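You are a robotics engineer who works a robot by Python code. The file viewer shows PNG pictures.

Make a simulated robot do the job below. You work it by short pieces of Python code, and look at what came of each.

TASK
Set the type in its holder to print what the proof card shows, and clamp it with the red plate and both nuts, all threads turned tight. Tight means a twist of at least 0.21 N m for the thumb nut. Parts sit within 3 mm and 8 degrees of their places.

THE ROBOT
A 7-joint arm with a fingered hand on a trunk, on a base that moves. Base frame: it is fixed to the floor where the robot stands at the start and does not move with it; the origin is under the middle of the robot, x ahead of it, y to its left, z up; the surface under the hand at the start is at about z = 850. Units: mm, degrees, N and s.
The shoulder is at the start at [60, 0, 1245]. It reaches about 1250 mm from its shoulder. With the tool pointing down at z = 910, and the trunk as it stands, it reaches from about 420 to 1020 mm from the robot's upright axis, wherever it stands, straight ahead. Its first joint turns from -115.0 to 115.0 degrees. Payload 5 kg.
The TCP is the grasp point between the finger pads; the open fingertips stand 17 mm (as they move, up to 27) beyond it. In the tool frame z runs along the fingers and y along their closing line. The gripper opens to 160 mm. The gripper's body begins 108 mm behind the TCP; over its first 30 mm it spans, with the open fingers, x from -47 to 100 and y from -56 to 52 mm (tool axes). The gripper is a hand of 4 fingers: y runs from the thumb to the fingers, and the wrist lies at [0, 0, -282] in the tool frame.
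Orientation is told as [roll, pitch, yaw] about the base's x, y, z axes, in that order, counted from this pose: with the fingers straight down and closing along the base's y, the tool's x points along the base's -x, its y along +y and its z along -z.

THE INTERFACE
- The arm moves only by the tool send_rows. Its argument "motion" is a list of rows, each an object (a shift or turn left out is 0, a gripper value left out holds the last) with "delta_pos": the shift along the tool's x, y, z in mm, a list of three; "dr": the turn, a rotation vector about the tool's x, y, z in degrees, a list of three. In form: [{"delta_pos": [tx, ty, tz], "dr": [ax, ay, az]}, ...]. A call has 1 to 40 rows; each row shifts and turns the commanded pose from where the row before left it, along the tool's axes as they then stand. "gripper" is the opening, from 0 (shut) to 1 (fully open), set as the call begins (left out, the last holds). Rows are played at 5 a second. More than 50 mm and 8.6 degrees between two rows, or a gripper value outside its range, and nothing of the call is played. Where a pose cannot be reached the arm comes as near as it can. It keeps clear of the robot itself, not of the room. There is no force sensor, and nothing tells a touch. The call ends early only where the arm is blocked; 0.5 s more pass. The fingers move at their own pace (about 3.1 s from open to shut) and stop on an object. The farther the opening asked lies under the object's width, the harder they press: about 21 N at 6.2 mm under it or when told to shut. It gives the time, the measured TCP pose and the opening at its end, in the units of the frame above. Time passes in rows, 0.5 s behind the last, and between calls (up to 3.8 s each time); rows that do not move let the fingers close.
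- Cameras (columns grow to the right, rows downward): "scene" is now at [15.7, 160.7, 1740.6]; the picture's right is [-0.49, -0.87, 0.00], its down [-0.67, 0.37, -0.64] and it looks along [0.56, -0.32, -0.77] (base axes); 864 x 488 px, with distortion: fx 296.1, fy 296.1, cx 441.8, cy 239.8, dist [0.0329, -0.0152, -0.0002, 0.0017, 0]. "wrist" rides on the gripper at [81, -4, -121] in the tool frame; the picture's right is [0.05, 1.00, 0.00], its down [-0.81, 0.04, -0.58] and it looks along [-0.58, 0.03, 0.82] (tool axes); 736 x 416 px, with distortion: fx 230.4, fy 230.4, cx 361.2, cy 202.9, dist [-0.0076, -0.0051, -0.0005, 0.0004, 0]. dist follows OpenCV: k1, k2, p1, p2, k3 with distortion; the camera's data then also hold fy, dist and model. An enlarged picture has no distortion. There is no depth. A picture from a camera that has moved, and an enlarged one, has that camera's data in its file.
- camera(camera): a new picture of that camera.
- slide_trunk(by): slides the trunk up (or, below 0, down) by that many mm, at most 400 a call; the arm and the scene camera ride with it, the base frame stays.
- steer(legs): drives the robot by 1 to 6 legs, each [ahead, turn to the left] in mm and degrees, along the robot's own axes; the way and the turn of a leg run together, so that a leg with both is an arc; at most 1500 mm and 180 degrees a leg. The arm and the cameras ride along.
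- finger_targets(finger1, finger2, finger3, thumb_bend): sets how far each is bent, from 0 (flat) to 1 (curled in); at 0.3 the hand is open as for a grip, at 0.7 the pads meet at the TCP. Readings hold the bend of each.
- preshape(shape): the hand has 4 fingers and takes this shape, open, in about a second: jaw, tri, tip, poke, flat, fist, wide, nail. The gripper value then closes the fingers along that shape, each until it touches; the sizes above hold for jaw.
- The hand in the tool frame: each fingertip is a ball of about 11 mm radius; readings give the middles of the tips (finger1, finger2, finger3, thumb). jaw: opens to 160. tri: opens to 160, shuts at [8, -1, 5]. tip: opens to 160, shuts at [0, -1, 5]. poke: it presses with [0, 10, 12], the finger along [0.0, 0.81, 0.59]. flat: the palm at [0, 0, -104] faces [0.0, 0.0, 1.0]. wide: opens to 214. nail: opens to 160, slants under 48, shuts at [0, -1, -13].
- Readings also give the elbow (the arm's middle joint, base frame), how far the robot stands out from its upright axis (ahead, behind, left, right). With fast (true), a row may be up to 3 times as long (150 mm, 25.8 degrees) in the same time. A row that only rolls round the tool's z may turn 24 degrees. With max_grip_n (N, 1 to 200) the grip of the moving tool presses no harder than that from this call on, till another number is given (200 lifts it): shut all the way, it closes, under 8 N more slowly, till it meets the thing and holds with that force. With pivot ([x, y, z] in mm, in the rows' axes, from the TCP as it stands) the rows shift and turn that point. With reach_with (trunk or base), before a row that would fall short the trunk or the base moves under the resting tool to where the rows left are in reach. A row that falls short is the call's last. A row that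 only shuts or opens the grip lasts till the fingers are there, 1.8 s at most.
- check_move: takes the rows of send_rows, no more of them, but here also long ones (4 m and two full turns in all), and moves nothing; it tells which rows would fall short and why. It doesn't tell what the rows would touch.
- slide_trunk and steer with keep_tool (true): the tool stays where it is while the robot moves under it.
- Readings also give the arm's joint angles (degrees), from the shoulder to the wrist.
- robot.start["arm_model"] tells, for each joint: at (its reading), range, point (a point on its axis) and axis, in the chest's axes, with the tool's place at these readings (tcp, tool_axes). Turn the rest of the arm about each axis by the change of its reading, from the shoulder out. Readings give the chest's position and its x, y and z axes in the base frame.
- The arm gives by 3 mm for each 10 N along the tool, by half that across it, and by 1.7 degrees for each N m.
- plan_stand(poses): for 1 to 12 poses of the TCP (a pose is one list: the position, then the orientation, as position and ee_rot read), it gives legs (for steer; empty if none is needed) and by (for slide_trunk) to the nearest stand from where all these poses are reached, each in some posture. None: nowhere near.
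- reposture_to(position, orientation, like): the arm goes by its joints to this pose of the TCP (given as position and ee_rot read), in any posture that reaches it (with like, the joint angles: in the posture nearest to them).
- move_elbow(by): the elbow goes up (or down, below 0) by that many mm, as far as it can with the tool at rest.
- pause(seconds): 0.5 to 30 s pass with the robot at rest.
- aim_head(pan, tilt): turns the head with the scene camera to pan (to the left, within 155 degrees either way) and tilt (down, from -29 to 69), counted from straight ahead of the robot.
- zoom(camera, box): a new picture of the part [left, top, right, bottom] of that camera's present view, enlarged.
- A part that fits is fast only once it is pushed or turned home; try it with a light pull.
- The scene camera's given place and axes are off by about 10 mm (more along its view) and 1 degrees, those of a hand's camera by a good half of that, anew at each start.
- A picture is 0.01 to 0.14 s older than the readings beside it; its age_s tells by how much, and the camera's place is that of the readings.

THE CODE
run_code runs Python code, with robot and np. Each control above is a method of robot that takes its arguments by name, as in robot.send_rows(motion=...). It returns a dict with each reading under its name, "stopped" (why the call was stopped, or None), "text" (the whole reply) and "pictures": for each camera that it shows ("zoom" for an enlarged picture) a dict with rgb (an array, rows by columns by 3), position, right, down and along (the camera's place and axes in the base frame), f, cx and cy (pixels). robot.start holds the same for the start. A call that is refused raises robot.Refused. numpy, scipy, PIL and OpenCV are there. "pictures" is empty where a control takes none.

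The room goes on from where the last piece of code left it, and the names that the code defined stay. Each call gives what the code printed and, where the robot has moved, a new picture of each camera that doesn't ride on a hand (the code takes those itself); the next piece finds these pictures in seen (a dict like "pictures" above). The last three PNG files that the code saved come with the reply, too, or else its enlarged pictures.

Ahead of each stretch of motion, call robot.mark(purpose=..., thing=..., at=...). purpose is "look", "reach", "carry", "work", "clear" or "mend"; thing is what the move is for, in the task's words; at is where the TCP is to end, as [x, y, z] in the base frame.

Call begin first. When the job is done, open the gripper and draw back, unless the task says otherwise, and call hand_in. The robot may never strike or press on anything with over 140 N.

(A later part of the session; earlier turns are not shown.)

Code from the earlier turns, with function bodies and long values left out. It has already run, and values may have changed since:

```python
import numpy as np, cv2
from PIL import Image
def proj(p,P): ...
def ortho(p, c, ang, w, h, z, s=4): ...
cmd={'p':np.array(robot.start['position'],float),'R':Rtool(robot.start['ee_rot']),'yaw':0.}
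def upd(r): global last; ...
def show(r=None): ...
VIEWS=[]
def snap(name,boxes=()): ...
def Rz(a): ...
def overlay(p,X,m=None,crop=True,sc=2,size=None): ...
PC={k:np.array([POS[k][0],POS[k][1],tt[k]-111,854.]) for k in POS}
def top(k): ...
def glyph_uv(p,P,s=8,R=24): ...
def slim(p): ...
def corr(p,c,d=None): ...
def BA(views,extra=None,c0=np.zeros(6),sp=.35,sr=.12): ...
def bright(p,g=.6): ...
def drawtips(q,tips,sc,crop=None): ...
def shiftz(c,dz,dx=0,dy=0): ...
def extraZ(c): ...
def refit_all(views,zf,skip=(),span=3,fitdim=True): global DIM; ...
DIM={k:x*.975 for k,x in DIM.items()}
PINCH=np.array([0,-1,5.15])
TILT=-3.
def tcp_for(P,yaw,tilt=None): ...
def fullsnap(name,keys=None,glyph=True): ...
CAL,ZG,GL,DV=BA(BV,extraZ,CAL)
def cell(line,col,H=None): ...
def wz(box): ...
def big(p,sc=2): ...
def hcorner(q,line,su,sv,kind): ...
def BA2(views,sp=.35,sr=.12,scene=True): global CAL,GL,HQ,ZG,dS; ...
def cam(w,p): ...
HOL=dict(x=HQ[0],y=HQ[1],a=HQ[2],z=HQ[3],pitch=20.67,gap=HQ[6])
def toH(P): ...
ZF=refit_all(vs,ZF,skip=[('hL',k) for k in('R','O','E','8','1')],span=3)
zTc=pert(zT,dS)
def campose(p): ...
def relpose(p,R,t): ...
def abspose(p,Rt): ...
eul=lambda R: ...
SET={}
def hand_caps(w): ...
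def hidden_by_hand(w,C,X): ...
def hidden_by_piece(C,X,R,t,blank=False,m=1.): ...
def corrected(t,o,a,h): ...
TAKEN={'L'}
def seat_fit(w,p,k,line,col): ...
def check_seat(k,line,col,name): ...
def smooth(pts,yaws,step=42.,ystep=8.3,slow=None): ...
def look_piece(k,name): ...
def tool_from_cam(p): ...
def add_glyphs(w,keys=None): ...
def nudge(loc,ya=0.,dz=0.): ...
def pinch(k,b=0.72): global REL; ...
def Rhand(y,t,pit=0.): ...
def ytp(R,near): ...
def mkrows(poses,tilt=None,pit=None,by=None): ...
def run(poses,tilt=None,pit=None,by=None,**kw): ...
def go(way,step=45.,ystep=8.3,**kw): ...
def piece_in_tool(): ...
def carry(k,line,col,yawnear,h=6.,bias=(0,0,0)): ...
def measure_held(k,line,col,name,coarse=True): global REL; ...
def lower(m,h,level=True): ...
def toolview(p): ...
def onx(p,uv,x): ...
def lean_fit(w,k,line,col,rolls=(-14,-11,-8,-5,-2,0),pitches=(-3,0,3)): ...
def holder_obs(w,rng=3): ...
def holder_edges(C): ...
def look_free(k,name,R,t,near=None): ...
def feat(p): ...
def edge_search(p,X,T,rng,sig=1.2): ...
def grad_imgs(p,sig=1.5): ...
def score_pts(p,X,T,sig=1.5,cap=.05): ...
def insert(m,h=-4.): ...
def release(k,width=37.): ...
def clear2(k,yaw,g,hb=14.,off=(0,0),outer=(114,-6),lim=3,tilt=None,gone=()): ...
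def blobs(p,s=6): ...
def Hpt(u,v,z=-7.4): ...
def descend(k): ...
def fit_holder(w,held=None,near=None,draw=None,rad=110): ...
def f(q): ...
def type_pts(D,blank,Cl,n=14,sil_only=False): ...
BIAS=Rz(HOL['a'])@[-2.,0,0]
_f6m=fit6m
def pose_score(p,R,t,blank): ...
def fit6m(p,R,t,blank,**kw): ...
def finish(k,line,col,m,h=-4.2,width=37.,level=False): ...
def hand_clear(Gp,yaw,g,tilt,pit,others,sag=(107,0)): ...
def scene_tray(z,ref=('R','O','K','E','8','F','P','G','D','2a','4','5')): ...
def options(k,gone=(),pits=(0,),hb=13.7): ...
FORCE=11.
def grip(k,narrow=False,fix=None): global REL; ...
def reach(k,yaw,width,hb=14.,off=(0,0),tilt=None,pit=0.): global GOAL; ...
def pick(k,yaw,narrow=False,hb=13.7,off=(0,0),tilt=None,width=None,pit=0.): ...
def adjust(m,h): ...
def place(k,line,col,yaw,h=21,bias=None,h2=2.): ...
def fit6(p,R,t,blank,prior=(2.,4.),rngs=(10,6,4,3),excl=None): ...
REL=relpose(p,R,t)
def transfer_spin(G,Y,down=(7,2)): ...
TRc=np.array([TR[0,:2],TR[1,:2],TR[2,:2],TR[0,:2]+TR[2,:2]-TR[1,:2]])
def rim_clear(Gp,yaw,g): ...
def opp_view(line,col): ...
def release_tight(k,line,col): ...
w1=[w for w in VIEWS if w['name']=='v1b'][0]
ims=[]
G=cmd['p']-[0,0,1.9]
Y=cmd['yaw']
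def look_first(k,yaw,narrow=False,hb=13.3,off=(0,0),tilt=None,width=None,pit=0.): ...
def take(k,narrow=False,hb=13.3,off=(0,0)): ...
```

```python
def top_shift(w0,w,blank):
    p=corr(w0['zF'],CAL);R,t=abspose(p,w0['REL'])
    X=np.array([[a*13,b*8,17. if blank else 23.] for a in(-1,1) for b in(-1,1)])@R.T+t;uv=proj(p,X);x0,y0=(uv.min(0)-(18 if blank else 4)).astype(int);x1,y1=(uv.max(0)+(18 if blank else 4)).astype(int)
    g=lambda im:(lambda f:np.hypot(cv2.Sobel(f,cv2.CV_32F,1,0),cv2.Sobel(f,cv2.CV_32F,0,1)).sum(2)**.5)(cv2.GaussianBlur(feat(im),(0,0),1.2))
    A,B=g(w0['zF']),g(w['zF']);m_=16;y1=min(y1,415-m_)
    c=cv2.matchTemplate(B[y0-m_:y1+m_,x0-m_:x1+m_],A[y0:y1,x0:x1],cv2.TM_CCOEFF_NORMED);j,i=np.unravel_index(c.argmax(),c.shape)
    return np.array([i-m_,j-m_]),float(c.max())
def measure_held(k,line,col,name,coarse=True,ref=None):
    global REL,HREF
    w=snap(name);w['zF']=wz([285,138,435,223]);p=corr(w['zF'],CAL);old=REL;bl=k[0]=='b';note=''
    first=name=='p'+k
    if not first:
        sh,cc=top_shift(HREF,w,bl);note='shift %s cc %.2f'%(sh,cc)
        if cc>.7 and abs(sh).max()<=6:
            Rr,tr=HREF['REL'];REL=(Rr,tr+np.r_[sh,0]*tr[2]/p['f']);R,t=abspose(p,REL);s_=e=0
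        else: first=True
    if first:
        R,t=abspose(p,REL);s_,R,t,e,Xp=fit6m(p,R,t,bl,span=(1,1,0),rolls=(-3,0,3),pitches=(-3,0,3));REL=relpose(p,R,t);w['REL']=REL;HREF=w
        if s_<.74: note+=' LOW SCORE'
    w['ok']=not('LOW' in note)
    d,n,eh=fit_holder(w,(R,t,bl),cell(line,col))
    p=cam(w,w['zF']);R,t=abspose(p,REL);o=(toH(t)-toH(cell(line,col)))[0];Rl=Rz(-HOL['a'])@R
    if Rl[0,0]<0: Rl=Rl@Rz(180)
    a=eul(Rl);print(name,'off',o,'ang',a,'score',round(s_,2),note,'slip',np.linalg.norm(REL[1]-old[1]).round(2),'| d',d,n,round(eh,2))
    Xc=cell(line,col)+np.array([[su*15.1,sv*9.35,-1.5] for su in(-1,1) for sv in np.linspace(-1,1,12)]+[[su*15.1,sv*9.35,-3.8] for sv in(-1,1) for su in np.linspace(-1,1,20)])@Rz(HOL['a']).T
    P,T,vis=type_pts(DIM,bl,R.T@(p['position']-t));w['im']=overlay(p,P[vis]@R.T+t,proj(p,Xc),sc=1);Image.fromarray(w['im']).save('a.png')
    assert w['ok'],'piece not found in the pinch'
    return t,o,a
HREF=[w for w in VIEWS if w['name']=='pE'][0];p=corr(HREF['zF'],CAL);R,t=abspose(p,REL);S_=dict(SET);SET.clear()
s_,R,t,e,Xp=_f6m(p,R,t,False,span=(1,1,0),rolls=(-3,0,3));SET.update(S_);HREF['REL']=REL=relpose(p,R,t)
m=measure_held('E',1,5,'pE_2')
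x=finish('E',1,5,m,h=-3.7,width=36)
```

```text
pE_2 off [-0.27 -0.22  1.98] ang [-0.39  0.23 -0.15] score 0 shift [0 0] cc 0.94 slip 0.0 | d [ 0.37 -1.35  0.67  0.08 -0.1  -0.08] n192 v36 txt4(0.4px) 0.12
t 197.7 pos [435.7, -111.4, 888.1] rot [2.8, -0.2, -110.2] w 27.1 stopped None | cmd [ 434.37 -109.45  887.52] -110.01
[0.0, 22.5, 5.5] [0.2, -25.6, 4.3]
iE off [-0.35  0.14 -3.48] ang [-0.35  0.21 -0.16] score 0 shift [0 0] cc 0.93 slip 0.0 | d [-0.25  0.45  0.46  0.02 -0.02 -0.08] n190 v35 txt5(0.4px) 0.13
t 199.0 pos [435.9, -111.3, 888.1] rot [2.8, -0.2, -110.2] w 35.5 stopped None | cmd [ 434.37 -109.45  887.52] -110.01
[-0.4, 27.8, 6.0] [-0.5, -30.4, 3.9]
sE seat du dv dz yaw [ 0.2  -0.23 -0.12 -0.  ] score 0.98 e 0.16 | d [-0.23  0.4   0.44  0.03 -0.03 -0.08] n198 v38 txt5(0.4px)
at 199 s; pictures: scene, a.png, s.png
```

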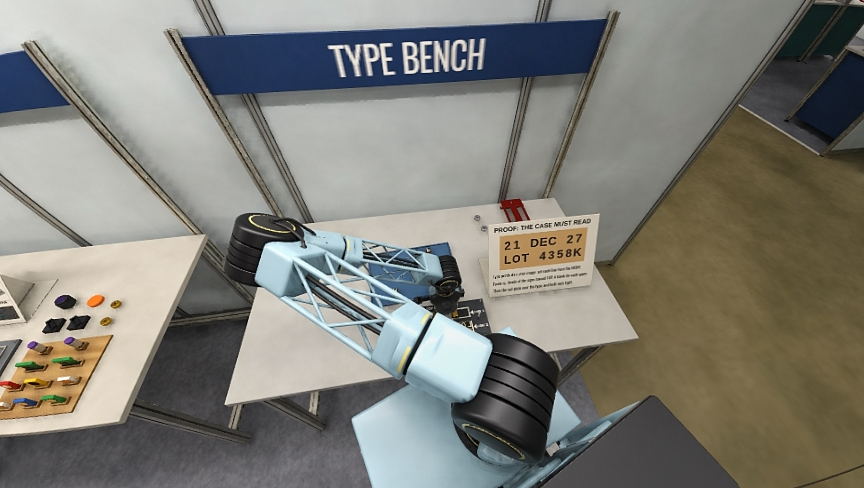

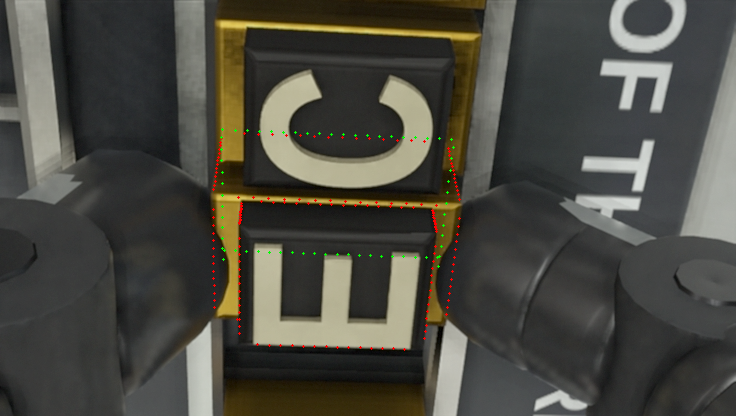

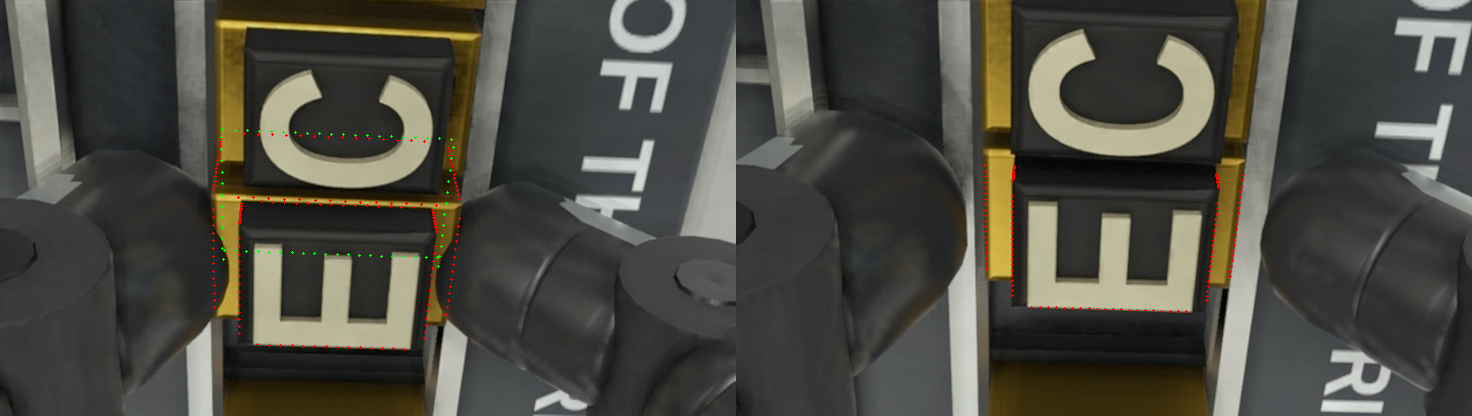

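```python
V={w['name']:w for w in VIEWS}
def prof(p,a,b,t0,z,s=10,Ln=10):
    d=(b-a)/np.linalg.norm(b-a);ang=np.degrees(np.arctan2(d[1],d[0]));c=a+d*t0
    o=ortho(p,c,ang,40,Ln,z,s);C=p['position'];rt=np.array([d[1],-d[0]])
    return bright({'rgb':o},.7),((C[:2]-c)@rt,C[2]-z)
ims=[]
a,b=TRc[0],TRc[3]   # right rim
for nm,p,t0 in(('v1b',cam(V['v1b'],V['v1b']['zz']['3']),30),('v1b',cam(V['v1b'],V['v1b']['zz']['2b']),175),('gT',cam(V['gT'],V['gT']['zF']),105),('g5',corr(V['g5']['zF'],CAL),230),('h5',corr(V['h5']['zF'],CAL),230),('pL0',cam(V['pL0'],V['pL0']['zz']['T']),120)):
    o,c=prof(p,a,b,t0,864);print(nm,np.round(c,1));ims.append(o)
a,b=TRc[1],TRc[0]   # near rim
for nm,p,t0 in(('v1b',cam(V['v1b'],V['v1b']['zz']['3']),325),('v1b7',cam(V['v1b'],V['v1b']['zz']['7']),205),('h7',corr(V['h7']['zF'],CAL),190),('scene',zTc,300),('pL0',cam(V['pL0'],V['pL0']['zz']['D']),290)):
    o,c=prof(p,a,b,t0,864);print(nm,np.round(c,1));ims.append(o)
im=np.vstack(ims)
for x in range(0,401,50): cv2.line(im,(x,0),(x,im.shape[0]),(255,0,0),1)
Image.fromarray(cv2.resize(im,None,fx=2,fy=1)).save('a.png')
print(rim_clear(np.array([737,34,ZF+14.8]),-48.3,18.5))
```

```text
v1b [-142.3  312.2]
v1b [-142.3  312.2]
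gT [-82.9 130.3]
g5 [-120.3  130.9]
h5 [-121.8  157.7]
pL0 [-24.2 171.6]
v1b [-33.5 312.2]
v1b7 [-33.5 312.2]
h7 [  1.3 156.8]
scene [571.7 881.8]
pL0 [230.2 171.6]
{'finger': -2.8, 'thumb': 42.7}
at 199 s; pictures: a.png
```

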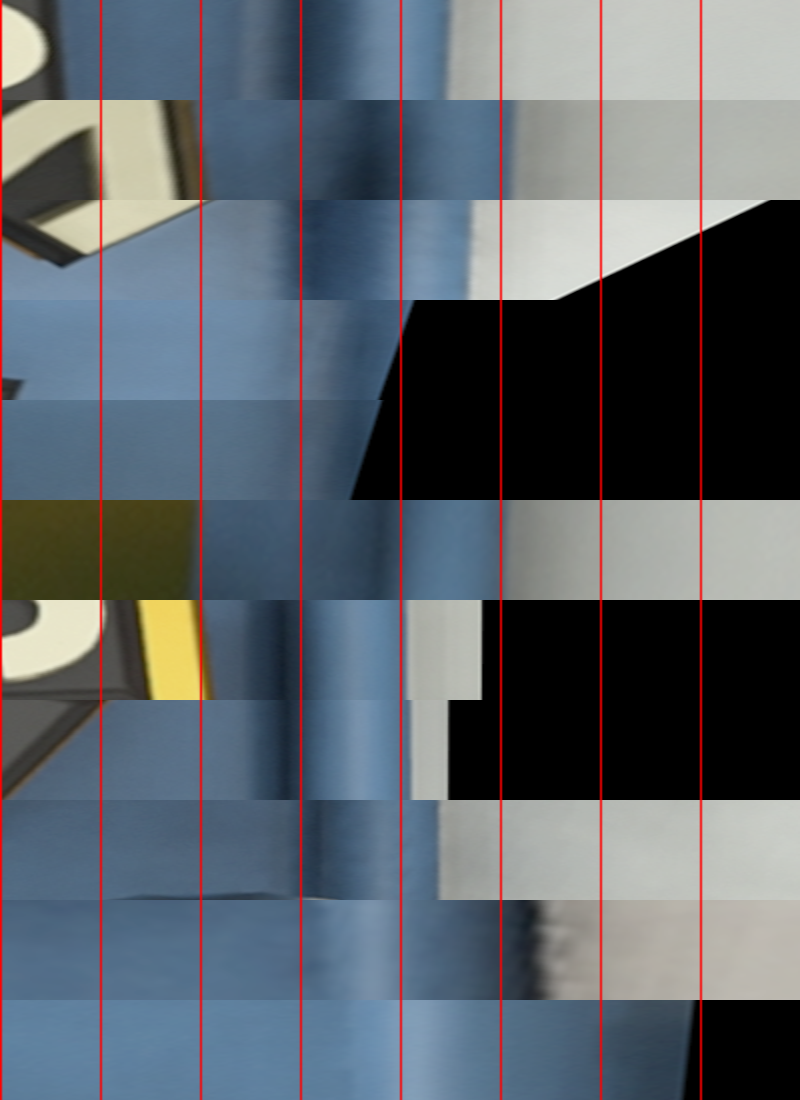

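```python
TRc[3]+=np.array([-.31,-.95])*7;TRc[0]+=np.array([-.31,-.95])*2+np.array([-.95,.31])*1
options('8')
look_first('8',PC['8'][2]-90);take('8')
m=place('8',2,8,-110.5,h=21,bias=BIAS*.8+Rz(HOL['a'])@[0,1.,0]);print(last['elbow'])
```

```text
8 long -244 [(0, {})]
8 flip -64 [(0, {})]
t 203.9 pos [732.1, -64.0, 903.1] rot [3.0, 0.2, 115.7] w 36.6 stopped None | cmd [730.74 -62.36 902.77] -244.44
piece [731.98 -62.96 858.02] [  -0.65    0.13 -154.42] score 0.94 moved [-0.54 -0.49  0.74] | to go [  0.12   3.57 -27.65] -0.1
t 205.1 pos [732.1, -60.4, 874.9] rot [3.0, 0.2, 115.7] w 36.6 stopped None | cmd [730.87 -58.79 875.12] -244.5
g8 piece [732.39 -62.19 855.87] [  -1.01    0.41 -154.61] score 0.9 0.3 | vs pinch (tool xyz) [ 0.82  0.02 -1.2 ] yaw -0.2
error [ 0.39 -0.72 -0.  ]
w 26.6 tips [ -0.3  21.3   5.7   0.  -26.5   4.2] outer [108.6  -2.8 107.5  -2.3]
held 0.91 [  -1.08    0.26 -154.59] balls in piece frame [ 22.75  -1.24  13.89 -25.05  -1.05  12.76]
goal [403.77 -34.03 912.95] -110.5 -3.2 1.3
t 211.4 pos [404.2, -35.4, 913.3] rot [3.1, 1.3, -110.5] w 25.5 stopped None | cmd [403.77 -34.03 912.95] -110.46
p8 off [ 0.52  0.24 19.7 ] ang [-0.1  -0.05 -0.01] score 0.95  slip 1.47 | d [ 0.38 -0.05  1.03 -0.23 -0.02 -0.01] n162 v63 txt1(0.5px) 0.1
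t 212.9 pos [405.8, -35.5, 895.4] rot [3.5, 1.0, -110.4] w 26.6 stopped None | cmd [403.19 -34.07 895.24] -110.45
p8_1 off [1.73 0.18 2.7 ] ang [-0.18 -0.44  0.04] score 0 shift [2 3] cc 0.84 slip 0.5 | d [ 1.04  0.52  0.87 -0.07 -0.04 -0.01] n163 v63 txt0(0.0px) 0.11
[421.1, 347.2, 1438.1]
at 213 s; pictures: scene, g.png, c.png, a.png
```

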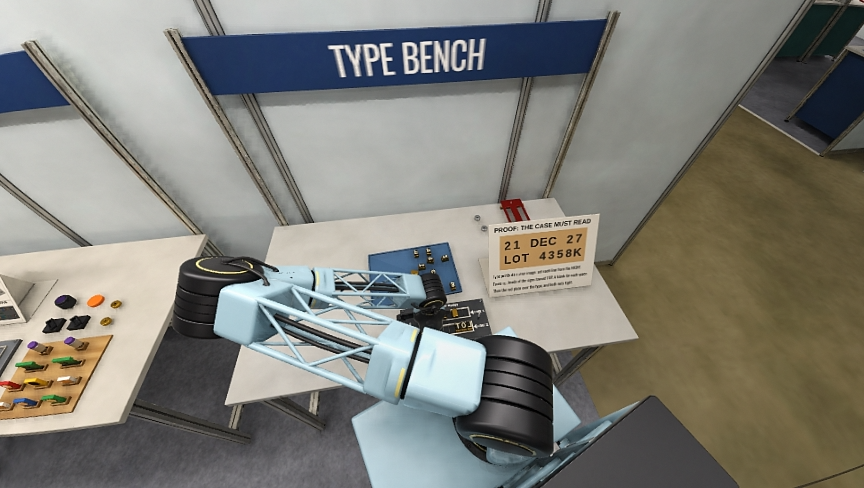

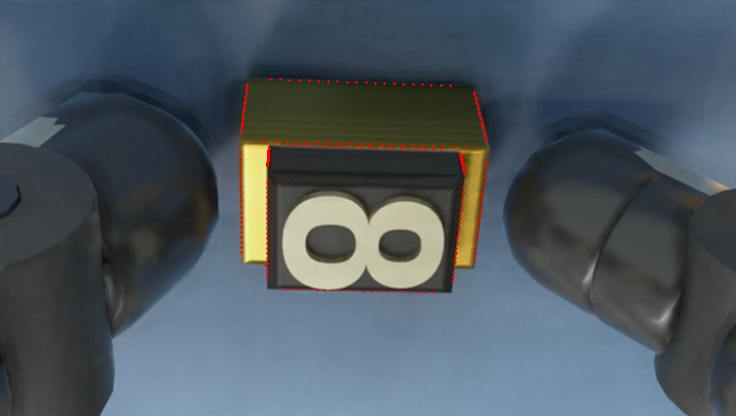

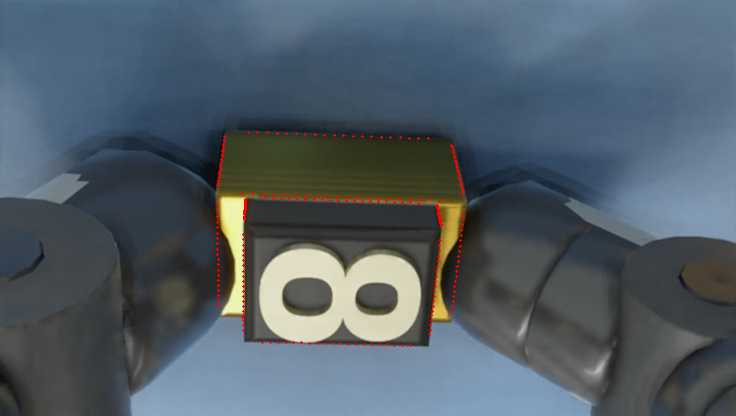

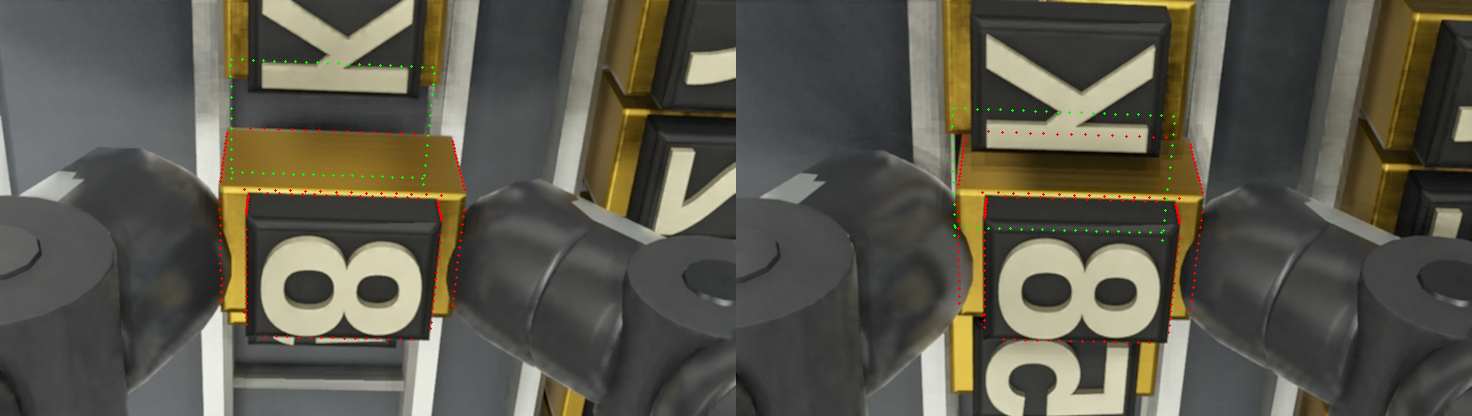

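```python
def insert(m,h=-4.):
    t,o,a=m;Rh=Rz(HOL['a']);Y=cmd['yaw']-(a[2] if abs(a[2])>.5 else 0);D=o[2]-h
    G=(t-Rh@(o-[0,0,h]))+Rz(Y-cmd['yaw'])@(cmd['p']-t);fr=[.5,0] if np.linalg.norm(o[:2])<1 else [.85,.45,0]
    run([(G+[0,0,D*f],Y) for f in fr]);show();print(last['fingertips'][1],last['fingertips'][3])
x=finish('8',2,8,m,h=-3.7,width=34.5)
Image.fromarray(opp_view(2,8)).save('b.png')
```

```text
t 213.9 pos [403.7, -36.4, 888.6] rot [3.5, 1.0, -110.5] w 26.6 stopped None | cmd [401.51 -33.62 888.85] -110.45
[0.6, 23.0, 5.8] [-0.4, -25.4, 4.4]
i8 off [ 0.42 -0.52 -4.6 ] ang [-0.11 -0.4   0.01] score 0 shift [2 3] cc 0.84 slip 0.0 | d [ 0.25  0.21  0.67 -0.07 -0.05  0.03] n156 v52 txt0(0.0px) 0.05
t 215.5 pos [403.7, -36.2, 889.0] rot [3.5, 1.0, -110.4] w 32.9 stopped None | cmd [401.51 -33.62 888.85] -110.45
[-0.3, 27.0, 7.5] [-0.1, -30.7, 3.5]
s8 seat du dv dz yaw [ 0.42  0.28 -0.48 -0.18] score 0.96 e 0.4 | d [ 0.19  0.28  0.61 -0.07 -0.06  0.04] n161 v52 txt0(0.0px)
at 215 s; pictures: scene, a.png, s.png, b.png
```

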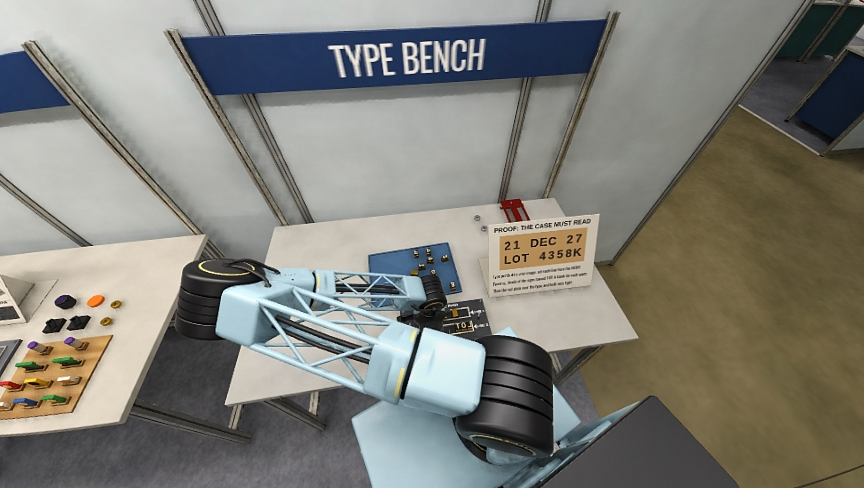

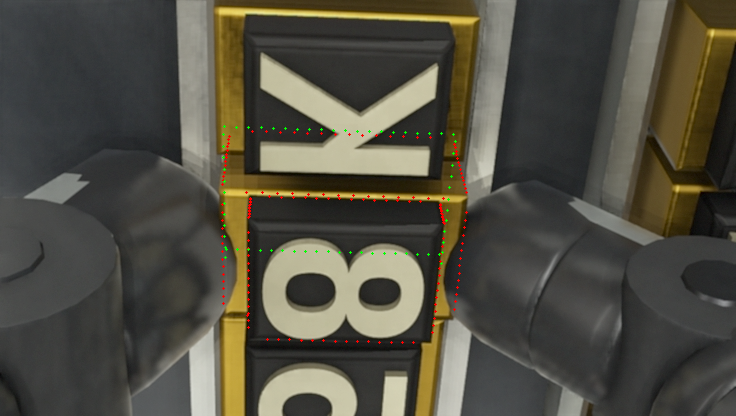

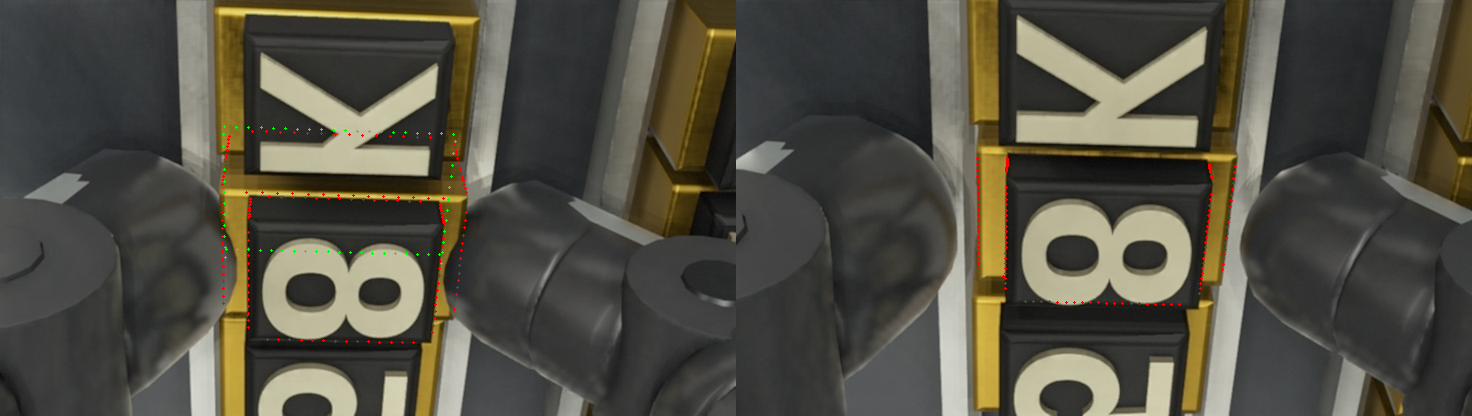

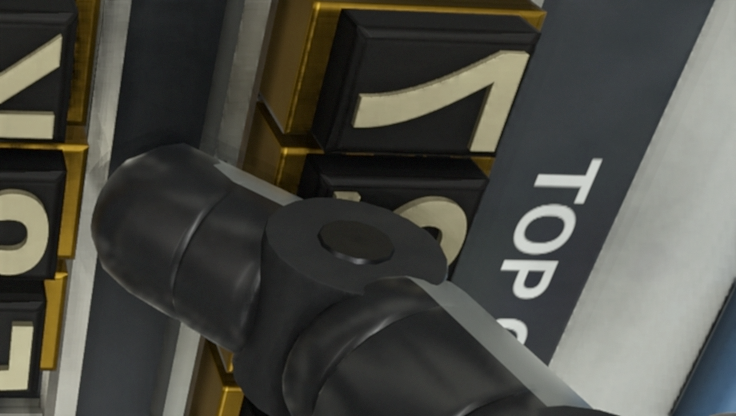

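```python
options('b1')
look_first('b1',PC['b1'][2]-90,hb=13.,width=37.5);take('b1',hb=13.)
m=place('b1',2,4,-110.5,h=21,bias=BIAS*1.+Rz(HOL['a'])@[0,1.,0]);print(last['elbow'])
```

```text
b1 long -34 [(0, {})]
b1 flip -214 [(0, {})]
t 219.3 pos [661.9, -100.6, 901.8] rot [2.9, -0.1, -33.6] w 36.3 stopped None | cmd [659.81 -99.54 902.47] -33.76
piece [ 659.23 -101.2   858.  ] [-1.46 -0.12 54.34] score 0.98 moved [-1.3  -0.64  0.72] | to go [ -0.74   0.23 -26.59] -2.0
t 220.4 pos [659.7, -102.2, 876.0] rot [2.8, 0.0, -35.7] w 36.3 stopped None | cmd [659.07 -99.31 875.88] -35.71
gb1 piece [ 660.63 -100.17  858.22] [-1.33 -0.23 54.35] score 0.99 0.24 | vs pinch (tool xyz) [ 0.53  1.57 -1.32] yaw 0.1
error [ 0.45  1.53 -0.1 ]
w 24.9 tips [ -0.7  23.    5.5  -0.1 -25.9   3.4] outer [110.6  -2.3 108.   -1.8]
held 0.87 [-1.29 -0.18 54.48] balls in piece frame [ 24.44  -0.81  13.88 -24.51  -0.06  13.64]
goal [ 374.85 -110.14  912.83] -110.8 -2.8 1.3
t 225.1 pos [375.7, -110.3, 911.8] rot [3.0, 1.1, -110.5] w 25.1 stopped None | cmd [ 374.85 -110.14  912.83] -110.77
pb1 off [ 0.97 -0.57 19.21] ang [-0.09  0.07  0.22] score 0.9  slip 1.7 | d [ 0.94  1.42  0.07  0.   -0.05 -0.04] n176 v44 txt10(0.2px) 0.12
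t 226.6 pos [375.6, -112.2, 895.8] rot [2.9, 1.0, -111.0] w 25.1 stopped None | cmd [ 374.14 -109.26  895.62] -110.99
pb1_1 off [ 0.16 -0.5   2.32] ang [-0.17  0.14 -0.28] score 0 shift [0 0] cc 0.92 slip 0.0 | d [ 0.79  0.12 -0.32  0.08 -0.09 -0.08] n174 v42 txt10(0.2px) 0.12
[479.7, 270.9, 1408.8]
at 227 s; pictures: scene, g.png, c.png, a.png
```

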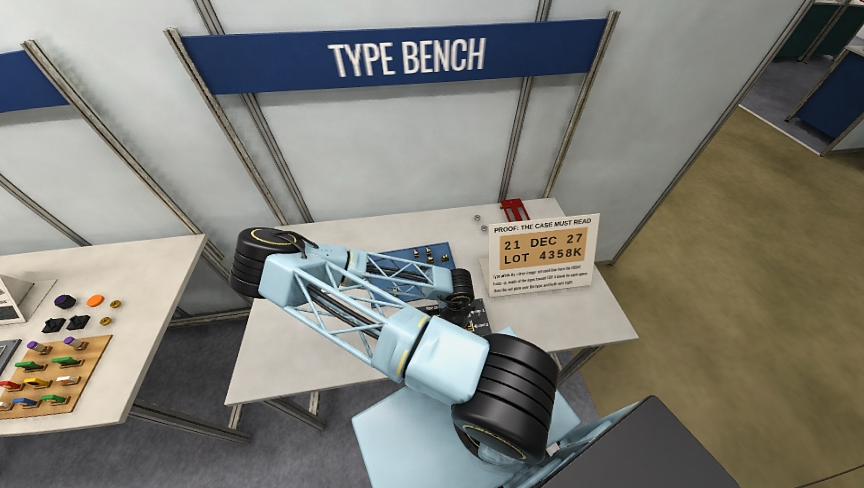

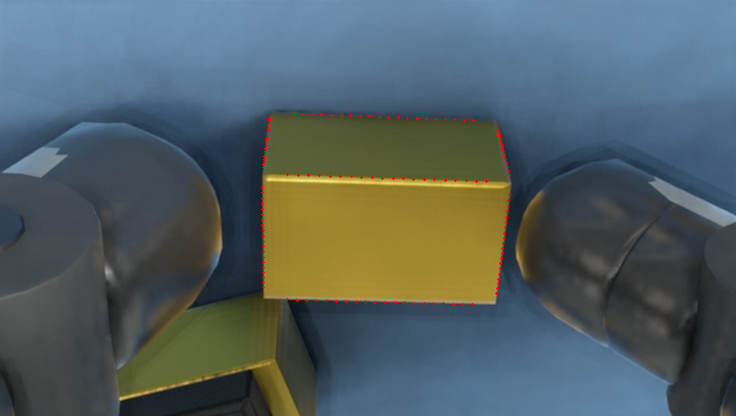

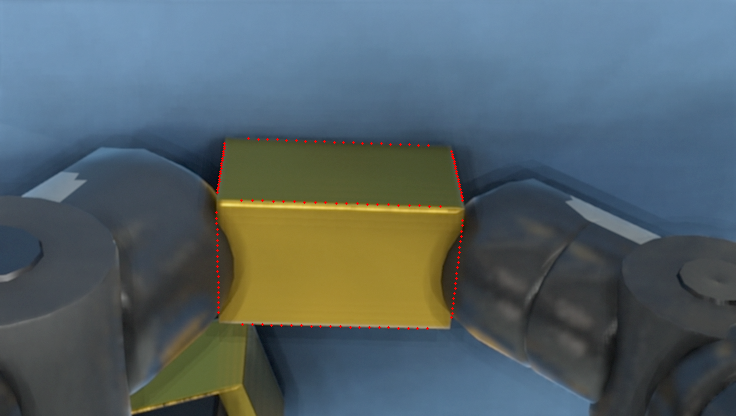

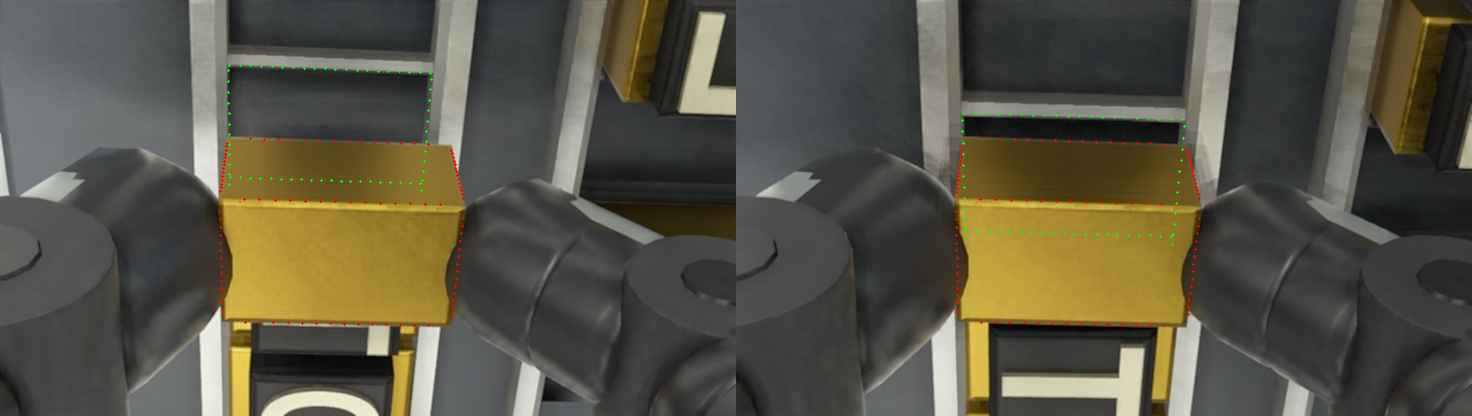

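```python
x=finish('b1',2,4,m,h=-3.8,width=36.5)
assert x is not None and abs(x[2])<1.8
def grip(k,narrow=False,fix=None):
    global REL
    poses=[(cmd['p'],cmd['yaw'])] if fix is None else [(cmd['p']+fix,cmd['yaw'])]*5
    r=run(poses,gripper=(8 if narrow else 20)/160,max_grip_n=FORCE);t=np.array(r['fingertips']);print('w',r['grip_width'],'tips',t[[1,3]].ravel(),'outer',t[[0,2],1:].ravel())
    w0=VIEWS[-1];w=snap('c'+k);w['zF']=wz([285,138,435,223]);p=corr(w['zF'],CAL);R,t=abspose(p,w0['rel']);t=t-(0 if fix is None else fix)
    s_,R,t,e,Xp=fit6m(p,R,t,k[0]=='b',span=(2,2,0),rolls=(-3,0,3));REL=relpose(p,R,t);Rt,pt=tool_from_cam(p);B=((pt+Rt@PINCH-t)@R)
    print('held',round(s_,2),eul(R),'pinch in piece frame',B);Image.fromarray(overlay(p,Xp,sc=1)).save('c.png')
    assert s_>.8 and B[2]<14.7,'grip doubtful'
options('1')
look_first('1',PC['1'][2]+90,hb=13.1);take('1',hb=13.1)
```

```text
t 227.4 pos [375.5, -109.7, 889.8] rot [3.0, 1.1, -111.0] w 25.1 stopped None | cmd [ 374.17 -108.74  889.5 ] -110.99
[-0.1, 22.9, 6.5] [-0.1, -25.9, 3.4]
ib1 off [ 0.15 -0.01 -3.6 ] ang [-0.13  0.16 -0.24] score 0 shift [1 0] cc 0.85 slip 0.14 | d [ 0.36  0.51 -0.07  0.   -0.01 -0.12] n175 v44 txt8(0.3px) 0.13
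t 229.0 pos [375.2, -109.7, 890.3] rot [2.8, 1.1, -111.1] w 34.7 stopped None | cmd [ 374.17 -108.74  889.5 ] -110.99
[0.3, 29.0, 7.2] [-0.2, -31.3, 4.3]
sb1 seat du dv dz yaw [ 0.24 -0.51  0.1  -0.37] score 1.0 e 0.19 | d [ 0.45  0.34 -0.02  0.04  0.03 -0.12] n171 v32 txt7(0.2px)
1 long -197 [(0, {('outer', '2b'): -9.5})]
1 flip -17 [(0, {})]
t 232.6 pos [672.8, -139.8, 903.2] rot [2.9, -0.3, -17.0] w 34.6 stopped None | cmd [ 671.08 -138.97  902.57] -16.87
piece [ 671.02 -139.56  857.02] [   0.3    -0.08 -107.3 ] score 0.97 moved [-0.97  0.53 -0.26] | to go [  0.36   0.64 -27.32] -0.1
t 233.7 pos [672.0, -139.4, 875.1] rot [2.9, -0.4, -17.1] w 34.6 stopped None | cmd [ 671.43 -138.33  875.25] -17.01
g1 piece [ 672.53 -140.3   857.27] [   0.53   -0.04 -107.19] score 0.98 0.51 | vs pinch (tool xyz) [ 0.08  1.29 -1.64] yaw -0.0
error [0.27 1.17 0.31]
w 26.2 tips [ -0.1  22.    5.8  -0.2 -26.    4. ] outer [111.   -3.9 110.5  -4.6]
held 0.93 [   1.01    0.11 -107.09] pinch in piece frame [-0.36 -0.24 12.42]
at 235 s; pictures: scene, s.png, g.png, c.png
```

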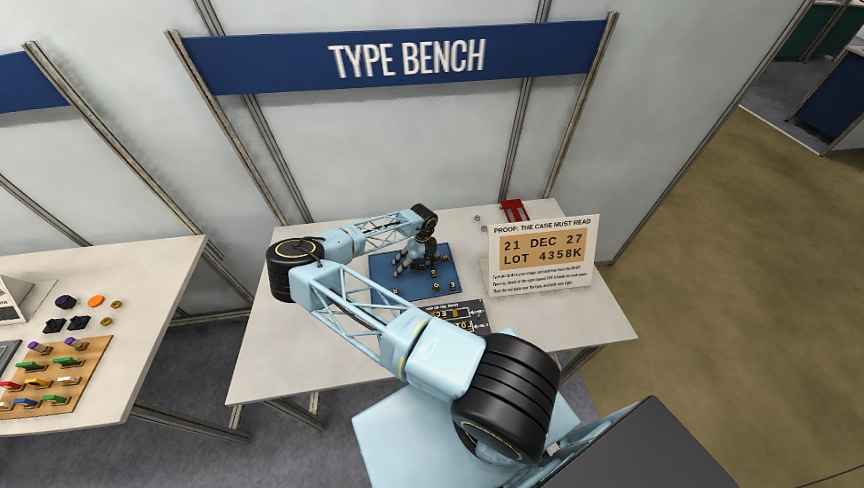

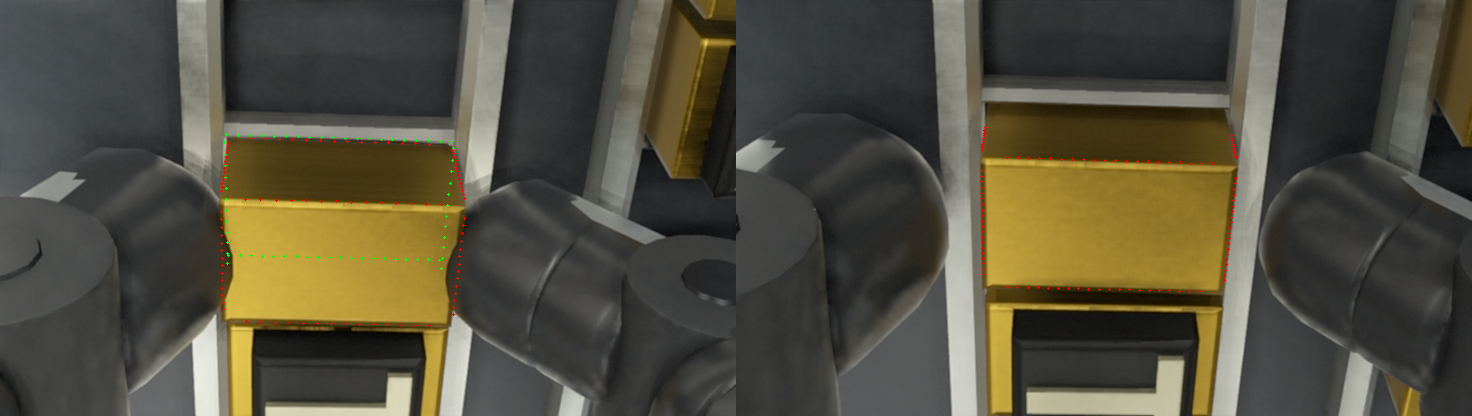

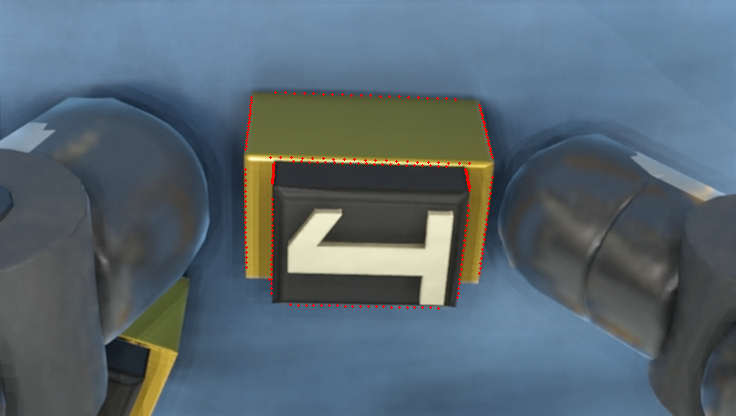

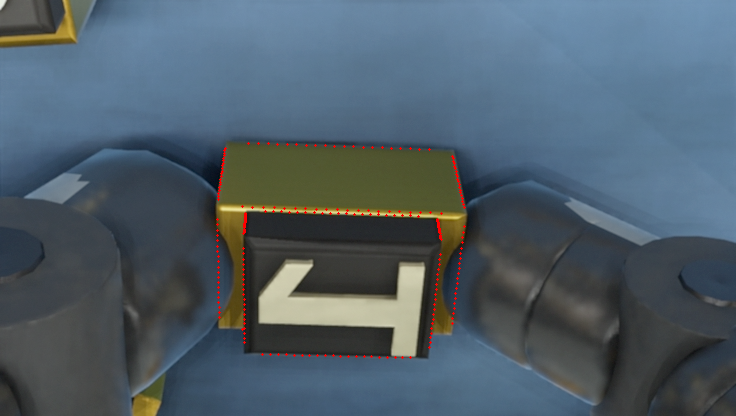

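```python
print(last['joint angles'])
m=place('1',1,2,69.5,h=16,bias=BIAS*1.2);print(last['elbow'],last['joint angles'])
```

```text
[-32.9, 94.4, -65.9, 102.3, 102.1, 69.9, -146.0]
goal [ 409.82 -168.36  907.13] 69.4 -2.9 0.6
t 244.0 pos [411.4, -170.6, 907.1] rot [2.7, 0.7, 68.9] w 25.0 stopped None | cmd [ 409.82 -168.36  907.13] 69.39
p1 off [-1.01 -3.3  15.18] ang [-0.46 -0.38 -0.71] score 0.92  slip 1.39 | d [-0.33  0.51 -0.6   0.13  0.1  -0.01] n158 v58 txt7(0.4px) 0.21
t 245.3 pos [414.3, -167.5, 894.4] rot [2.8, 0.6, 69.9] w 25.0 stopped None | cmd [ 411.87 -165.64  893.95] 70.1
p1_1 off [ 1.27 -0.17  2.98] ang [-0.45 -0.4   0.25] score 0 shift [0 0] cc 0.95 slip 0.0 | d [ 1.22  0.03  0.07  0.09 -0.06 -0.04] n167 v63 txt7(0.5px) 0.26
[485.8, -122.4, 1631.9] [15.6, 56.7, -9.0, 133.4, -44.2, -9.7, -137.1]
at 245 s; pictures: scene, a.png
```

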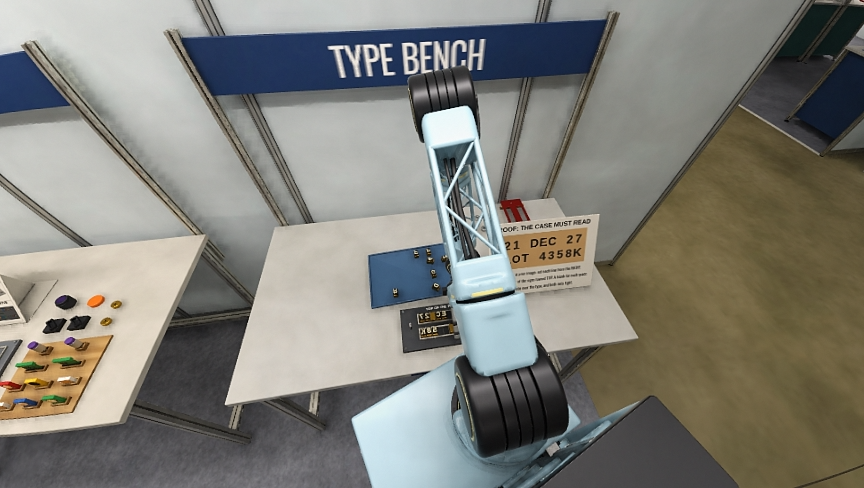

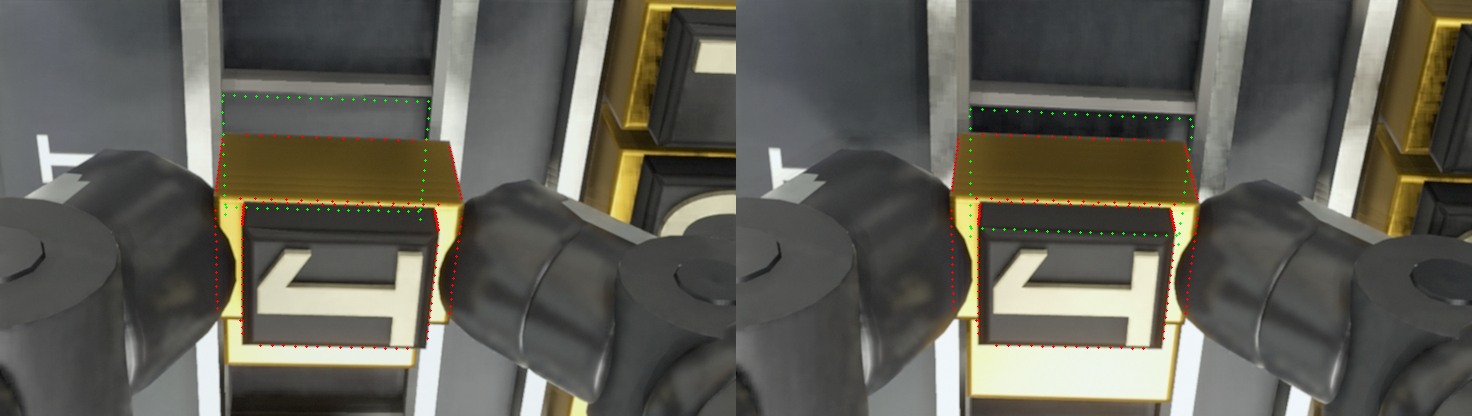

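```python
x=finish('1',1,2,m,h=-3.7,width=34.5)
assert x is not None and abs(x[2])<1.8
options('3');print(rim_clear(np.r_[PC['3'][:2],ZF+13.5]+Rz(PC['3'][2])@[-1.5,0,0],76,18.5))
look_first('3',PC['3'][2]-90,hb=13.4,off=(-1.5,0),width=37.6)
w=VIEWS[-1];p=corr(w['zF'],CAL);Image.fromarray(bright(wz([290,110,470,212]))).save('b.png')
```

```text
t 246.2 pos [412.9, -166.6, 887.0] rot [2.8, 0.6, 69.9] w 24.9 stopped None | cmd [ 410.75 -165.03  887.27] 70.1
[-0.1, 22.0, 5.8] [0.5, -25.2, 4.3]
i1 off [-0.37  0.16 -4.34] ang [-0.43 -0.31  0.24] score 0 shift [-1  0] cc 0.93 slip 0.14 | d [-0.14 -0.07  1.13  0.09  0.03 -0.16] n158 v52 txt8(0.4px) 0.16
t 247.8 pos [413.9, -167.3, 888.1] rot [2.9, 0.7, 70.0] w 34.7 stopped None | cmd [ 410.75 -165.03  887.27] 70.1
[0.0, 26.0, 4.7] [-0.1, -29.0, 4.5]
s1 seat du dv dz yaw [-0.48  0.18 -0.25  0.16] score 0.99 e 0.32 | d [-0.78  0.13 -0.76  0.1   0.04 -0.04] n163 v52 txt8(0.5px)
3 long -284 [(0, {})]
3 flip -104 [(0, {})]
{'finger': -4.1, 'thumb': 17.4}
t 250.3 pos [529.4, -207.1, 902.6] rot [2.9, 0.2, 76.2] w 33.7 stopped None | cmd [ 529.43 -204.51  902.87] 76.27
piece [ 528.24 -204.6   857.06] [ -0.01   0.   166.34] score 0.96 moved [-1.57  0.15 -0.22] | to go [  1.01   3.62 -27.67] 0.1
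at 250 s; pictures: scene, s.png, g.png, b.png
```

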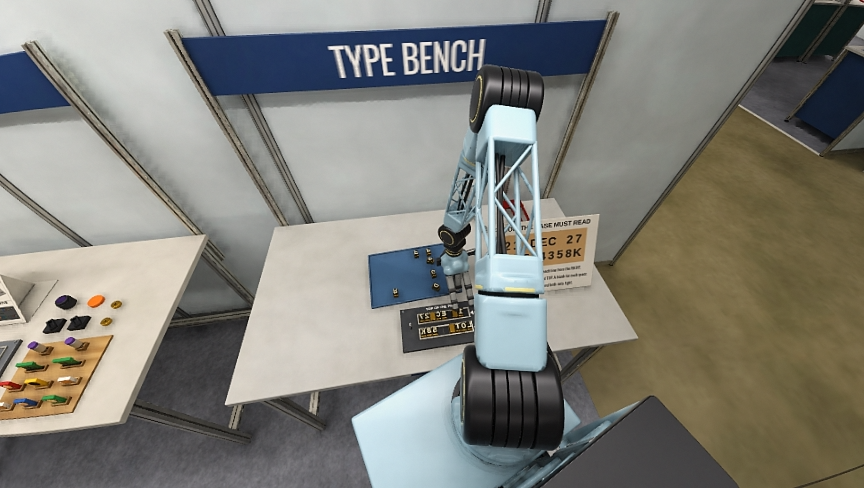

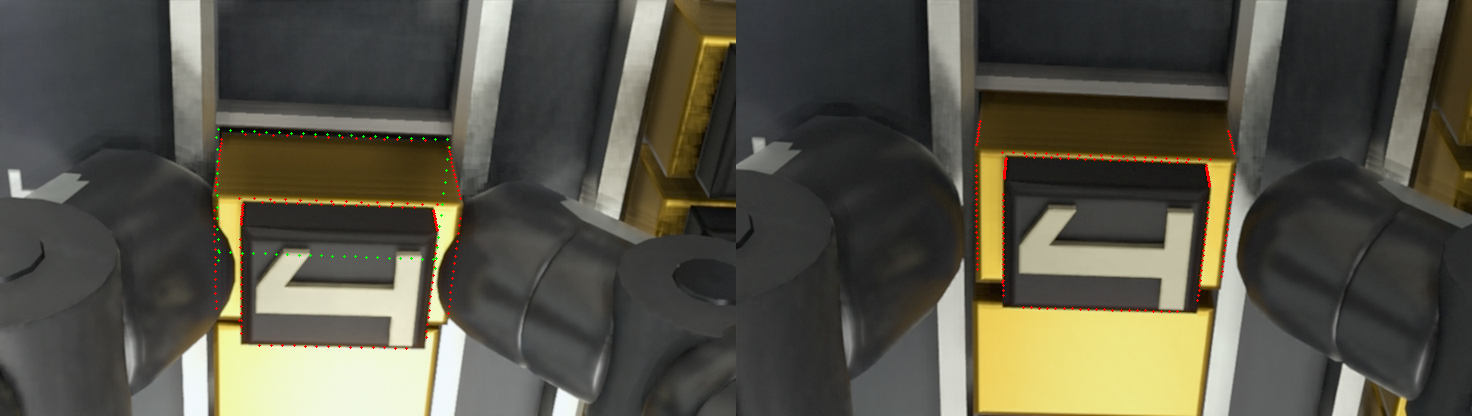

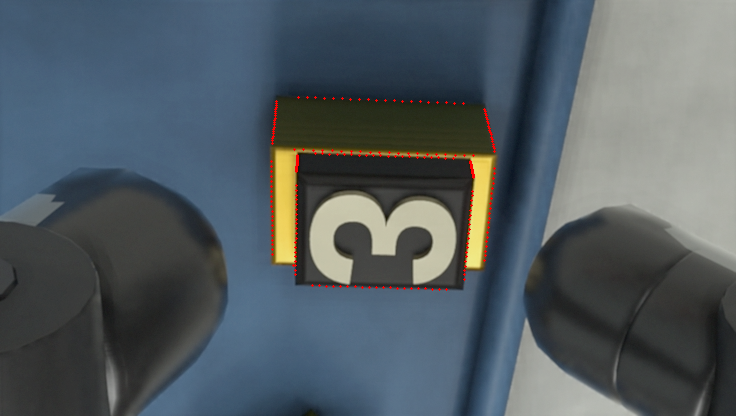

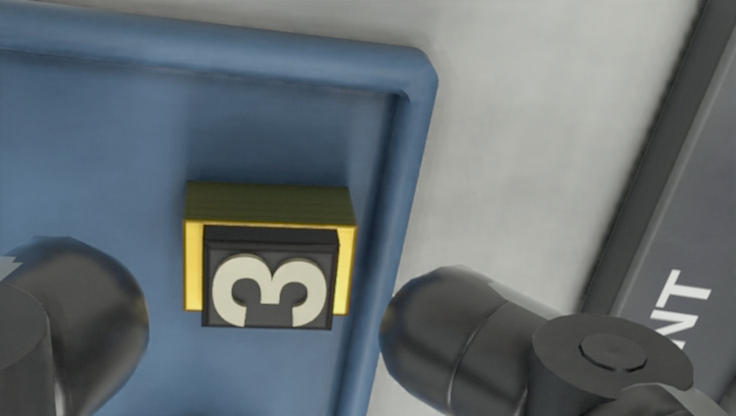

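```python
w=VIEWS[-1];zz=corr(wz([250,90,470,214]),CAL);x=PC['3']
o=ortho(zz,top('3'),x[2]-180,120,100,864.5,8);o=bright({'rgb':o},.7)
for i in range(0,o.shape[1],80): cv2.line(o,(i,0),(i,o.shape[0]),(255,0,0),1)
for i in range(0,o.shape[0],80): cv2.line(o,(0,i),(o.shape[1],i),(255,0,0),1)
Image.fromarray(o).save('a.png');print(toH(zz['position']),{k:toH(top(k))[0,:2].round() for k in PC if k not in TAKEN})
```

```text
[[ 164.89 -131.87  146.67]] {'3': array([148., -54.]), 'D': array([155.,  11.]), 'R': array([154., 172.]), 'G': array([221.,  14.]), '2b': array([290., -46.]), '4': array([288.,  18.]), 'P': array([336.,  20.]), 'F': array([333.,  74.])}
at 250 s; pictures: a.png
```

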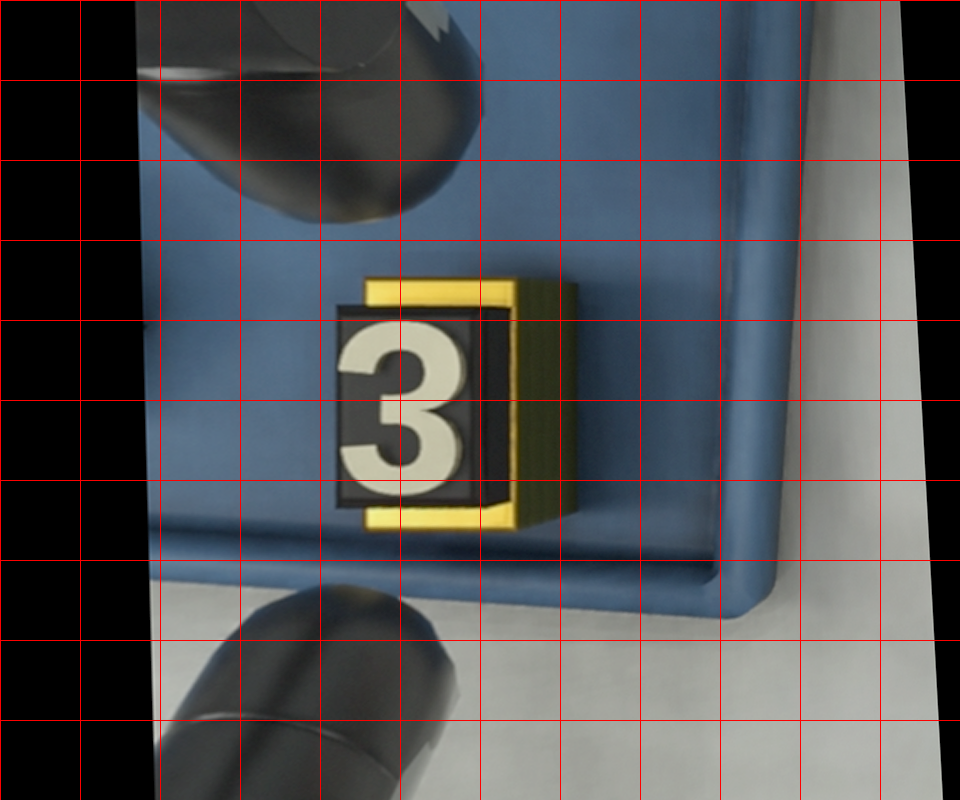

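```python
def transfer_turn(G,Y,down=None):
    p0=cmd['p'].copy();y0=cmd['yaw'];n=int(np.ceil(abs(Y-y0)/8.3));return [(p0+(G-p0)*s,y0+(Y-y0)*s) for s in np.arange(1,n+1)/n]+[(G,Y)]
x=PC['3'];Y=x[2]-180;G=tcp_for([x[0],x[1],ZF+18.5],Y)+Rz(x[2])@[0,-.8,0]
robot.mark(purpose="reach",thing="type 3",at=G.tolist())
run(transfer_turn(G+[0,0,24]+BIAS*.6,Y),TILT,0.,gripper=25.5/160);show()
w,loc,ya=look_piece('3','h3n');e=cmd['R']@loc+[0,0,18.5-14.5]+Rz(x[2])@[0,-.8,0];print(e)
G=cmd['p']+e;Y+=ya
run([(G+[0,0,16],Y),(G+[0,0,7],Y),(G+[0,0,2],Y),(G,Y)]);show()
w,loc,ya=look_piece('3','g3n');e=cmd['R']@loc+[0,0,18.5-14.5];print(e)
```

```text
t 252.9 pos [528.6, -204.9, 904.7] rot [2.9, 0.0, -14.1] w 23.8 stopped None | cmd [ 527.48 -202.69  904.97] -13.66
h3n piece [ 528.65 -206.88  857.08] [  0.28   1.05 165.9 ] score 0.94 0.51 | vs pinch (tool xyz) [-1.07 -0.86 28.05] yaw -0.1
[  1.37   1.12 -24.06]
t 254.0 pos [529.6, -204.1, 881.5] rot [2.9, 0.0, -13.9] w 23.8 stopped None | cmd [ 528.84 -201.57  880.91] -13.73
g3n piece [ 528.95 -205.3   859.96] [ -1.     1.66 166.47] score 0.92 0.6 | vs pinch (tool xyz) [ 0.67 -0.92  1.9 ] yaw 0.2
[-0.85 -0.63  2.05]
at 254 s; pictures: scene, g.png
```

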